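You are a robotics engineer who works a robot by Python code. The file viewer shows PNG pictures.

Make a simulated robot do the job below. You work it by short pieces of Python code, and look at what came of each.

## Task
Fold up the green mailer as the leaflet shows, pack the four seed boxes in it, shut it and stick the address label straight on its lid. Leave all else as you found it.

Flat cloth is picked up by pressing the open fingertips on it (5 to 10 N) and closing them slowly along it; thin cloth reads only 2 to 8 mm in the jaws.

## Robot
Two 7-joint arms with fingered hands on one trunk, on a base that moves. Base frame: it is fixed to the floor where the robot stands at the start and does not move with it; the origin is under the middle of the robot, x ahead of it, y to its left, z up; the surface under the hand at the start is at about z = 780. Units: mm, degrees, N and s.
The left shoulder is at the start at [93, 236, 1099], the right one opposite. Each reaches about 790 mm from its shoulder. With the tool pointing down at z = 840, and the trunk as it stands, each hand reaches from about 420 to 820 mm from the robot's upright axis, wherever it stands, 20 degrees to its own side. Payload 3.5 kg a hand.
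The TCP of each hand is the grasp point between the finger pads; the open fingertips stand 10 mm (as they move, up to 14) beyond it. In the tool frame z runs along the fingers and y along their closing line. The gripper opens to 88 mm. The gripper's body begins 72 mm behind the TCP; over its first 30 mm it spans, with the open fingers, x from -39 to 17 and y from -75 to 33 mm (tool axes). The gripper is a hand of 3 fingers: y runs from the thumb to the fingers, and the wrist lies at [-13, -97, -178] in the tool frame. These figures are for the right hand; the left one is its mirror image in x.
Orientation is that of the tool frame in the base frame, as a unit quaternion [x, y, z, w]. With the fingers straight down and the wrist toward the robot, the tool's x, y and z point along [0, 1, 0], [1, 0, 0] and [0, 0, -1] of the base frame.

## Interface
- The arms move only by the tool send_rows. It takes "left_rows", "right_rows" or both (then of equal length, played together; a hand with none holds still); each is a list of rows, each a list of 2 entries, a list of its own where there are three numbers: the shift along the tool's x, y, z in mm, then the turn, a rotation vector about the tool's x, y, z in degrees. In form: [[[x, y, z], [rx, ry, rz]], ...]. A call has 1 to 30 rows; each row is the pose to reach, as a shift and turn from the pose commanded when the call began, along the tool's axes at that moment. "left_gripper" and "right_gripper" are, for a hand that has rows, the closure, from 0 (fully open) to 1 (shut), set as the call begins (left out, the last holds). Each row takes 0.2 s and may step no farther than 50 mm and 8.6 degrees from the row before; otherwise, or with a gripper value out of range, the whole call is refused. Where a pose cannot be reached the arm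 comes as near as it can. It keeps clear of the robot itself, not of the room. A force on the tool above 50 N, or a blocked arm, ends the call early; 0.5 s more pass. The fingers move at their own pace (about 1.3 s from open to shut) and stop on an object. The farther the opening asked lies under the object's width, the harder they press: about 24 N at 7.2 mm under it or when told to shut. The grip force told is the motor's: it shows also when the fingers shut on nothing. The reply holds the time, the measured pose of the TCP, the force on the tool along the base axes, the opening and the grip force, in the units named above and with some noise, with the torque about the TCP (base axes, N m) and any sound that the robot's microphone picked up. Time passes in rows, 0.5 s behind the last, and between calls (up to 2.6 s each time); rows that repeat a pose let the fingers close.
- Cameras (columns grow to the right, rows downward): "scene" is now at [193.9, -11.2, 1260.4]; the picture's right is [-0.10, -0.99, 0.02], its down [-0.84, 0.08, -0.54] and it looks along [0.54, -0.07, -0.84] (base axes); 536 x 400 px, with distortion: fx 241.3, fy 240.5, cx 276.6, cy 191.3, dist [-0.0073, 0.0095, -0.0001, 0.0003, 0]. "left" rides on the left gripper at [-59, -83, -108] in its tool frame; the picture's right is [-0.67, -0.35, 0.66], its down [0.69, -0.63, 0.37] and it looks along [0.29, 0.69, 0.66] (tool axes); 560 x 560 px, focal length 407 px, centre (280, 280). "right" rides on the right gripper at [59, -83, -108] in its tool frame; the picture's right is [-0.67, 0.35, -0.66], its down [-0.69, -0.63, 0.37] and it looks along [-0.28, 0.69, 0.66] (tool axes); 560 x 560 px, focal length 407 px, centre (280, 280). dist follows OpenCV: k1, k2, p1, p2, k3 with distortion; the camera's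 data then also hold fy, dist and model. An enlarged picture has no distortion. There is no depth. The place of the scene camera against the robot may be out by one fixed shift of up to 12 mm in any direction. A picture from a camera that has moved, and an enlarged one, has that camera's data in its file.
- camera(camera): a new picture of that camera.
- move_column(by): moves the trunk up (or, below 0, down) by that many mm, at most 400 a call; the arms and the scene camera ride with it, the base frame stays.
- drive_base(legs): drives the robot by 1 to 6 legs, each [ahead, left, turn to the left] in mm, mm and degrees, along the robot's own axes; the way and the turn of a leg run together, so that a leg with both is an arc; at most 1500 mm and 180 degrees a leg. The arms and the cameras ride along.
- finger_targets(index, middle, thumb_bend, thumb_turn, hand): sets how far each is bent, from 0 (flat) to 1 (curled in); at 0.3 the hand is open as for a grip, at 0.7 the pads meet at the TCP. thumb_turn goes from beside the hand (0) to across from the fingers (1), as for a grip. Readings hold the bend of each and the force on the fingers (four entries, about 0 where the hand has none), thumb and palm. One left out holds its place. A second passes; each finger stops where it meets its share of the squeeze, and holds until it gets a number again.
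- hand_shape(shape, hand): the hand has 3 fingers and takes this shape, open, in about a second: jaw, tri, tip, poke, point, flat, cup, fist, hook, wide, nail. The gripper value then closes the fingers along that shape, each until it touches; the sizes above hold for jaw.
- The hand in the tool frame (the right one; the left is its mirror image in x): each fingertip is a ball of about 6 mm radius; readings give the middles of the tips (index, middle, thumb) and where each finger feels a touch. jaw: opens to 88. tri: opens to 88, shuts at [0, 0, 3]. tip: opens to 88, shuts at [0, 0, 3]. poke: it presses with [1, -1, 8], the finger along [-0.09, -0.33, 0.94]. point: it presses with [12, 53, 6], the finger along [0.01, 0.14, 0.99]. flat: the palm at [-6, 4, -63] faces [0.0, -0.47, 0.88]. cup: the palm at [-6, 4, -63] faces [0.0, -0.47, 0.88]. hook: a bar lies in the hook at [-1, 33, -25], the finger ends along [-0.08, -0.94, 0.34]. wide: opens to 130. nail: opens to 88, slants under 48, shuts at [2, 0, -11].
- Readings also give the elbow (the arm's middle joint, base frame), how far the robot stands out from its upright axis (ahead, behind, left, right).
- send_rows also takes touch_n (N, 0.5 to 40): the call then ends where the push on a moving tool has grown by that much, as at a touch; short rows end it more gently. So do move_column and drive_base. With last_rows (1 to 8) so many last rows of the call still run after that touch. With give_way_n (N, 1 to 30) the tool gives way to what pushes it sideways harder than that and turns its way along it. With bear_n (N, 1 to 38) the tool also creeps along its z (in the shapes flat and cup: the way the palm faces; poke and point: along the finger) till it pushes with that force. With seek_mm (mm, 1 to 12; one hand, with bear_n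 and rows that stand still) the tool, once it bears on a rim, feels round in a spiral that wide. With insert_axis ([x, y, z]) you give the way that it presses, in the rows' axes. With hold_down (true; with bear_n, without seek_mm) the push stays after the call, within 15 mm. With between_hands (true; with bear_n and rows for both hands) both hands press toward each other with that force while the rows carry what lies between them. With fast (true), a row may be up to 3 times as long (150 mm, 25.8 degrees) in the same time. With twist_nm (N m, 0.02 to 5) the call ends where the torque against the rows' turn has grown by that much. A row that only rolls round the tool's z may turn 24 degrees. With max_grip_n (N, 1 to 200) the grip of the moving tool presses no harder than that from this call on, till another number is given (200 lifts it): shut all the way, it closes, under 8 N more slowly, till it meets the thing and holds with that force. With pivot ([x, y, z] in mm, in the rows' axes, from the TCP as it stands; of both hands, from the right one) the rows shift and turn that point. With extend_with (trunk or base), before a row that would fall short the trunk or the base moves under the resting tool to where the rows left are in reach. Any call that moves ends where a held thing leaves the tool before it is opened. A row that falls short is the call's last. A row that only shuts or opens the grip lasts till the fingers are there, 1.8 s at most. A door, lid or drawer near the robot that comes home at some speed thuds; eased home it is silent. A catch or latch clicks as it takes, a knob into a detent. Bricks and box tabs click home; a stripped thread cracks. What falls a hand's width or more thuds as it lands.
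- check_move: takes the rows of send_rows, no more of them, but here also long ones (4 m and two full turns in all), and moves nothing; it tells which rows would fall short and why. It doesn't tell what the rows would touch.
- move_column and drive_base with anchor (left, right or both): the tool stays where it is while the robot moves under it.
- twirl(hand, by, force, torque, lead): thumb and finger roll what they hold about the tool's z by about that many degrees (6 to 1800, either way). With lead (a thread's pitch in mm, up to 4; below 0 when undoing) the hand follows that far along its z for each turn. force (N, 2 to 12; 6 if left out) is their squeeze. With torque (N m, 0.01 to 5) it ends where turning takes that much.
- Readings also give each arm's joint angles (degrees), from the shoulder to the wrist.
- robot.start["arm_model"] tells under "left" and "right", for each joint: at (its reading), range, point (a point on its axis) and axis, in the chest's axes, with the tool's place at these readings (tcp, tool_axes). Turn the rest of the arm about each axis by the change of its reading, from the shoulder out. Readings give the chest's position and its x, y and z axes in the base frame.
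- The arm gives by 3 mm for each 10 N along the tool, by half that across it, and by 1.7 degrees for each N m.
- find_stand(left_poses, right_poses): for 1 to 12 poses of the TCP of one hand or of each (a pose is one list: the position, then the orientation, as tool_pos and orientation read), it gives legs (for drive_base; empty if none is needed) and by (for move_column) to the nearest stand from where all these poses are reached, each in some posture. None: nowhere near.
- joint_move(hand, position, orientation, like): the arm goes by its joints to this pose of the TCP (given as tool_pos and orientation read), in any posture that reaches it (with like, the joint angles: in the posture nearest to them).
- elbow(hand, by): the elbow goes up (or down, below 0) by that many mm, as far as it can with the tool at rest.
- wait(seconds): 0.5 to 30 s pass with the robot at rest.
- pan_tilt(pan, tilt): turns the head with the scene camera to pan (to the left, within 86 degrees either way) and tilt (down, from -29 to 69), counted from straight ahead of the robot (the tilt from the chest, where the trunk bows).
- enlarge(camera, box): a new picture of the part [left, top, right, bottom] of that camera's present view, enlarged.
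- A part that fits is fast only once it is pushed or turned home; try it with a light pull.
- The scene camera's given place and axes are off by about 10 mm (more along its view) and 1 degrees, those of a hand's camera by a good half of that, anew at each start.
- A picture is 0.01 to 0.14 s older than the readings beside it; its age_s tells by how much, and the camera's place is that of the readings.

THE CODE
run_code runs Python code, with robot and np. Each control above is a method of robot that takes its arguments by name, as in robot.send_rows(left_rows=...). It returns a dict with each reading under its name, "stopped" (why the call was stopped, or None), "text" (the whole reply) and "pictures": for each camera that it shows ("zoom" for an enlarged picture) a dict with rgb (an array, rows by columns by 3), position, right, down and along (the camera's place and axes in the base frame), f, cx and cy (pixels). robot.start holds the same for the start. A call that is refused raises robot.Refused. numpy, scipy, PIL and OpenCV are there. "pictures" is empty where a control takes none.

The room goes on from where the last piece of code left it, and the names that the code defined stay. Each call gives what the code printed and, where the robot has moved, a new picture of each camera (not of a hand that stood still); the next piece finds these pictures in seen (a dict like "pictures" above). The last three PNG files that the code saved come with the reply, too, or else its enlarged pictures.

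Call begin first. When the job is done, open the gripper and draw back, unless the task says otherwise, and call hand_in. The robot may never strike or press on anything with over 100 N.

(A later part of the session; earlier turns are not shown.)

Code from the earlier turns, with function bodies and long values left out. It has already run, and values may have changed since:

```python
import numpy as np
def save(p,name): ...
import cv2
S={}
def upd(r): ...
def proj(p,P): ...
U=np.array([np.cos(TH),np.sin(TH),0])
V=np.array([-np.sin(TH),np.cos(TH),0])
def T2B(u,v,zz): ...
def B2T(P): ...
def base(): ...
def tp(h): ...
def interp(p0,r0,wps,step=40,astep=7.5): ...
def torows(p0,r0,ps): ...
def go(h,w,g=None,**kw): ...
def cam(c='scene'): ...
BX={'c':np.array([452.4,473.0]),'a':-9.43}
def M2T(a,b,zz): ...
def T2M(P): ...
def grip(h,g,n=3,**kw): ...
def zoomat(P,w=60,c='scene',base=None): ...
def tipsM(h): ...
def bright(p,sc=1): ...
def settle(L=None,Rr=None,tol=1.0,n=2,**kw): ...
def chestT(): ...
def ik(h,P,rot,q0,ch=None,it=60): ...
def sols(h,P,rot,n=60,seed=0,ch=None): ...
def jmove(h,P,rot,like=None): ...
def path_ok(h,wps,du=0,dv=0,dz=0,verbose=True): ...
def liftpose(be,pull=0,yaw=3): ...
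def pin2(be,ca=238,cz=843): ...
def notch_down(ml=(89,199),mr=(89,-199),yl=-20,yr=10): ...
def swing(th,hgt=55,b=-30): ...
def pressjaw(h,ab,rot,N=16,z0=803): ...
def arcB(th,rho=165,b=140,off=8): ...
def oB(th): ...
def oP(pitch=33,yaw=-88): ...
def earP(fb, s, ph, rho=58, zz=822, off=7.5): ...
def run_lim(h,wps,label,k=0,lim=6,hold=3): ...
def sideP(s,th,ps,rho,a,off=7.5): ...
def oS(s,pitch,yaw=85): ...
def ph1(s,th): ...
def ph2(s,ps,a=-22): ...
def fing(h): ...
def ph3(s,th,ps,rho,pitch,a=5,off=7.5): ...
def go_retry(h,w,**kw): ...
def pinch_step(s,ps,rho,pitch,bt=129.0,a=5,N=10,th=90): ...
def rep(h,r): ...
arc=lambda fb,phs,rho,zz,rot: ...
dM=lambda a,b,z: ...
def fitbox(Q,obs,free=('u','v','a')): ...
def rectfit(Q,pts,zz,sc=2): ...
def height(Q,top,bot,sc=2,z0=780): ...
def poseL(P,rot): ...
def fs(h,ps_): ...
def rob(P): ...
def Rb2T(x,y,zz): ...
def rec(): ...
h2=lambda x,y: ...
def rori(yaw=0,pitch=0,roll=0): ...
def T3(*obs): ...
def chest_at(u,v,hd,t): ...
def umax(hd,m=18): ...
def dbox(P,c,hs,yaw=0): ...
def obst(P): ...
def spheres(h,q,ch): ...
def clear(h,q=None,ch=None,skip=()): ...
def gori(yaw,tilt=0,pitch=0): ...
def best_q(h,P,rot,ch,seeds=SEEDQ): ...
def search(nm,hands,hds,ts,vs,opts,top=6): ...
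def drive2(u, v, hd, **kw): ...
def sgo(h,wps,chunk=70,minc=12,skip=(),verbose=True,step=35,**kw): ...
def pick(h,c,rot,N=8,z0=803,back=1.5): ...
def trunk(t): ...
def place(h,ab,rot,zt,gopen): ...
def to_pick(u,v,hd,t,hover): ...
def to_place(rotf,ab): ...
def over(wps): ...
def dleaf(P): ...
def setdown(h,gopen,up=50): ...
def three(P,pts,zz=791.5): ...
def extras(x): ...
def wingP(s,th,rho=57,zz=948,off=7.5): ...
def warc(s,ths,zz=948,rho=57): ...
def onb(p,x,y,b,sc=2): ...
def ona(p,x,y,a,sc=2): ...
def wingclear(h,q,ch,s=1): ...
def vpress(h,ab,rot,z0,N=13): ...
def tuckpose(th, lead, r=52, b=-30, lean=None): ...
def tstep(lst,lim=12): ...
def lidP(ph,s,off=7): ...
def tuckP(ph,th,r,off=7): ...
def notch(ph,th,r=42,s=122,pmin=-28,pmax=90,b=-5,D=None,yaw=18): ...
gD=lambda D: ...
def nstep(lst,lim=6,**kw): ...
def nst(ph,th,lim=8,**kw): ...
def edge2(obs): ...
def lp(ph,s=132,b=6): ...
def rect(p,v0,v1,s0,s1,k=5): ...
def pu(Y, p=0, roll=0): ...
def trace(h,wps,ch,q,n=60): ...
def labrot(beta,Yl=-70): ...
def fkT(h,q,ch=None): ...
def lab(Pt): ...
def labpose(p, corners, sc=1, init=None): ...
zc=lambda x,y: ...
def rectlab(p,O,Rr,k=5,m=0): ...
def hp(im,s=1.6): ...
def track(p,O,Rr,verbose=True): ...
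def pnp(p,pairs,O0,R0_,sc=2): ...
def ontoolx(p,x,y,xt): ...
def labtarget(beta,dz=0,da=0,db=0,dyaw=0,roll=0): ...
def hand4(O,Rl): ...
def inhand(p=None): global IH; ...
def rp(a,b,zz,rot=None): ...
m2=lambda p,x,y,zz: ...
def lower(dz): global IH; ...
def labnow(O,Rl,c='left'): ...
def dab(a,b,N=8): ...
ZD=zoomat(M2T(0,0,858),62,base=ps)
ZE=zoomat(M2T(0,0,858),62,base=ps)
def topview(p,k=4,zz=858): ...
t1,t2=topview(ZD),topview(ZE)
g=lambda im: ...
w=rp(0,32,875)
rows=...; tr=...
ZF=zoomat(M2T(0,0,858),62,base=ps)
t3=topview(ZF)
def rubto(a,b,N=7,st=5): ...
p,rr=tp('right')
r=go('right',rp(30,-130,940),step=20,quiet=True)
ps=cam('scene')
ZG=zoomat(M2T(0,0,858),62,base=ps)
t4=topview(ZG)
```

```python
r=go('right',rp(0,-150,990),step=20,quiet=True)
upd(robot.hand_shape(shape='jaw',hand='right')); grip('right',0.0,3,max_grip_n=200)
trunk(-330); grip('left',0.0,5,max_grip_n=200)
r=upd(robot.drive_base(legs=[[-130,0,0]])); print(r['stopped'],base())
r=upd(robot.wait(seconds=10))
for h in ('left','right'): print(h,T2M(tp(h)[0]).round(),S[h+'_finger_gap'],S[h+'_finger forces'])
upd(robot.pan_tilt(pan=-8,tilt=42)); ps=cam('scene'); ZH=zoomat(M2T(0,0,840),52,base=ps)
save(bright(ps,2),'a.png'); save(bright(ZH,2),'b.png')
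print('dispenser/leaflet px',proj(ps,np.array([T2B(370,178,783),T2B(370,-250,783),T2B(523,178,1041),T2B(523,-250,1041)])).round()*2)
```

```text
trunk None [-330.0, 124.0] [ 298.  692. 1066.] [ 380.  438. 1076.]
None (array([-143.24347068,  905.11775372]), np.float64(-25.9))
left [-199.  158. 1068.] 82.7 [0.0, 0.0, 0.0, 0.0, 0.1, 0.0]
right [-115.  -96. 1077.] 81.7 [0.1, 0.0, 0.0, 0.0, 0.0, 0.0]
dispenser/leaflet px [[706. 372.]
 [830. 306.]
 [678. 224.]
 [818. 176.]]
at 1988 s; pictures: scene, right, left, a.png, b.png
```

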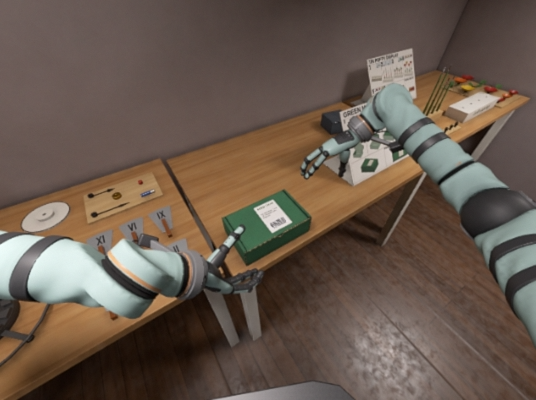

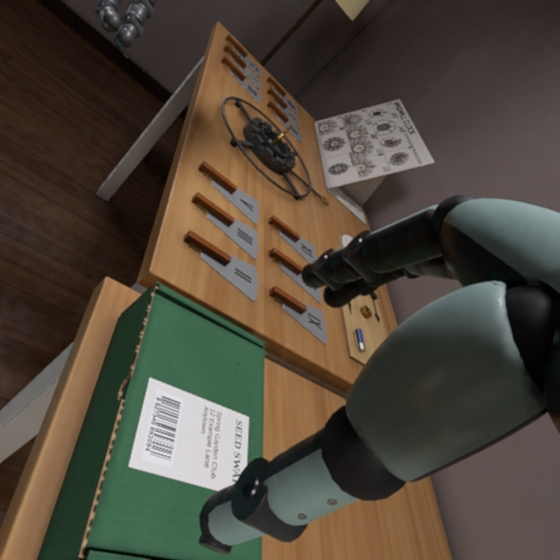

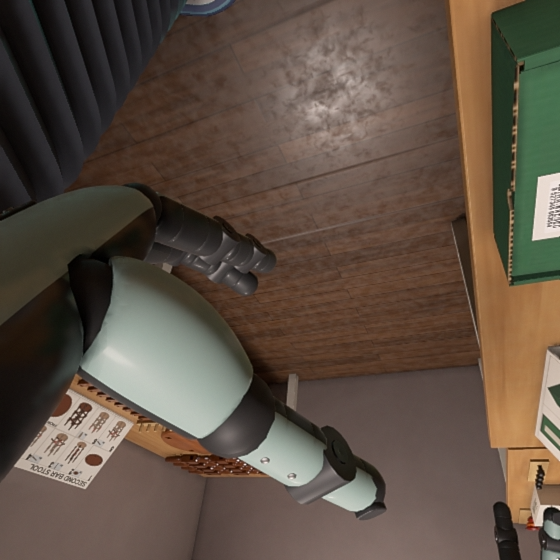

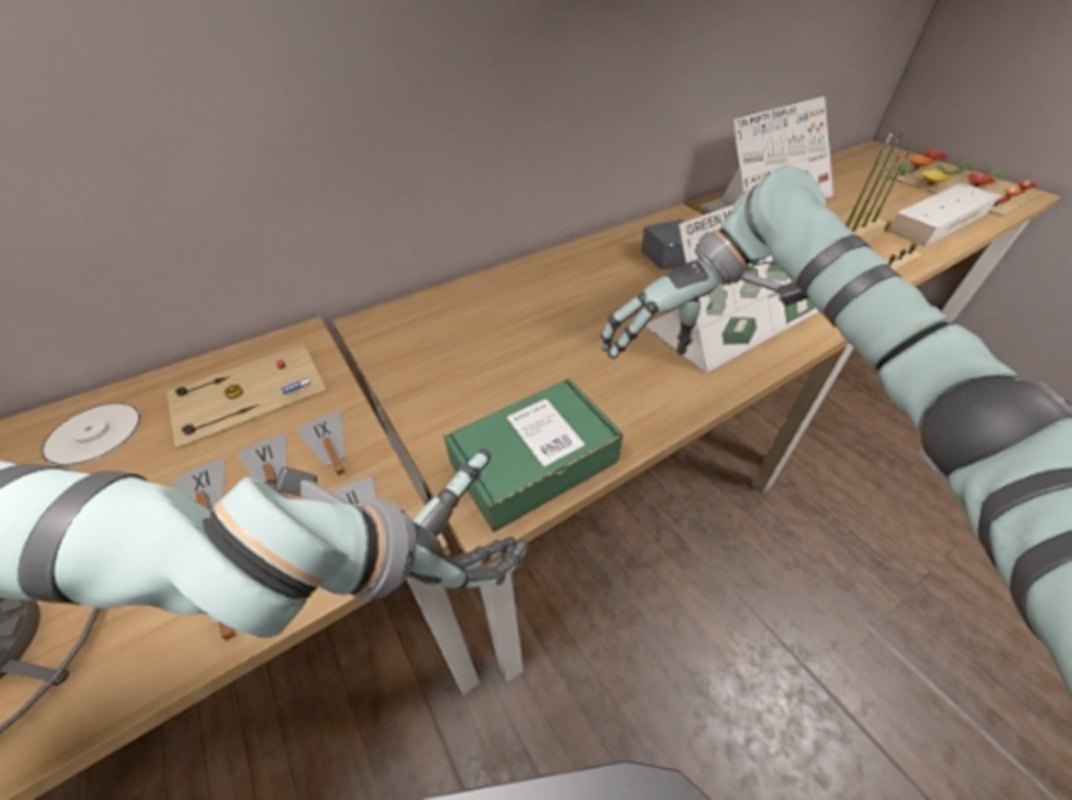

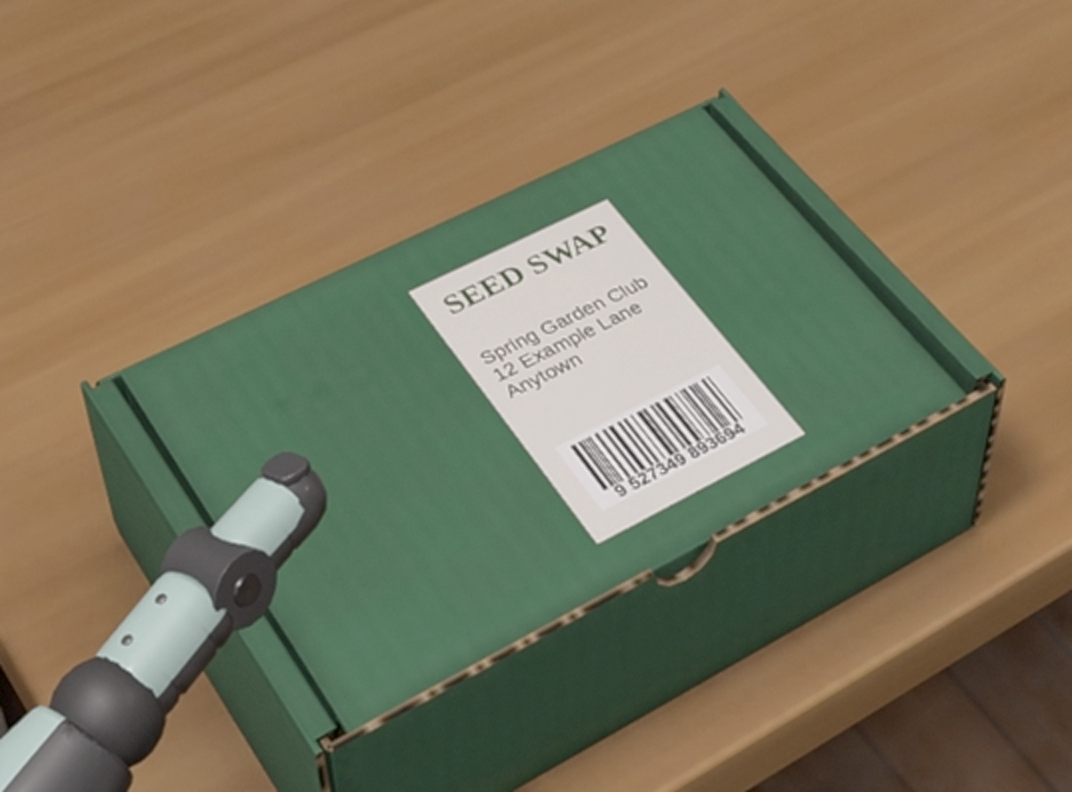

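Request:
hand_in()

```text
Handed in.
```

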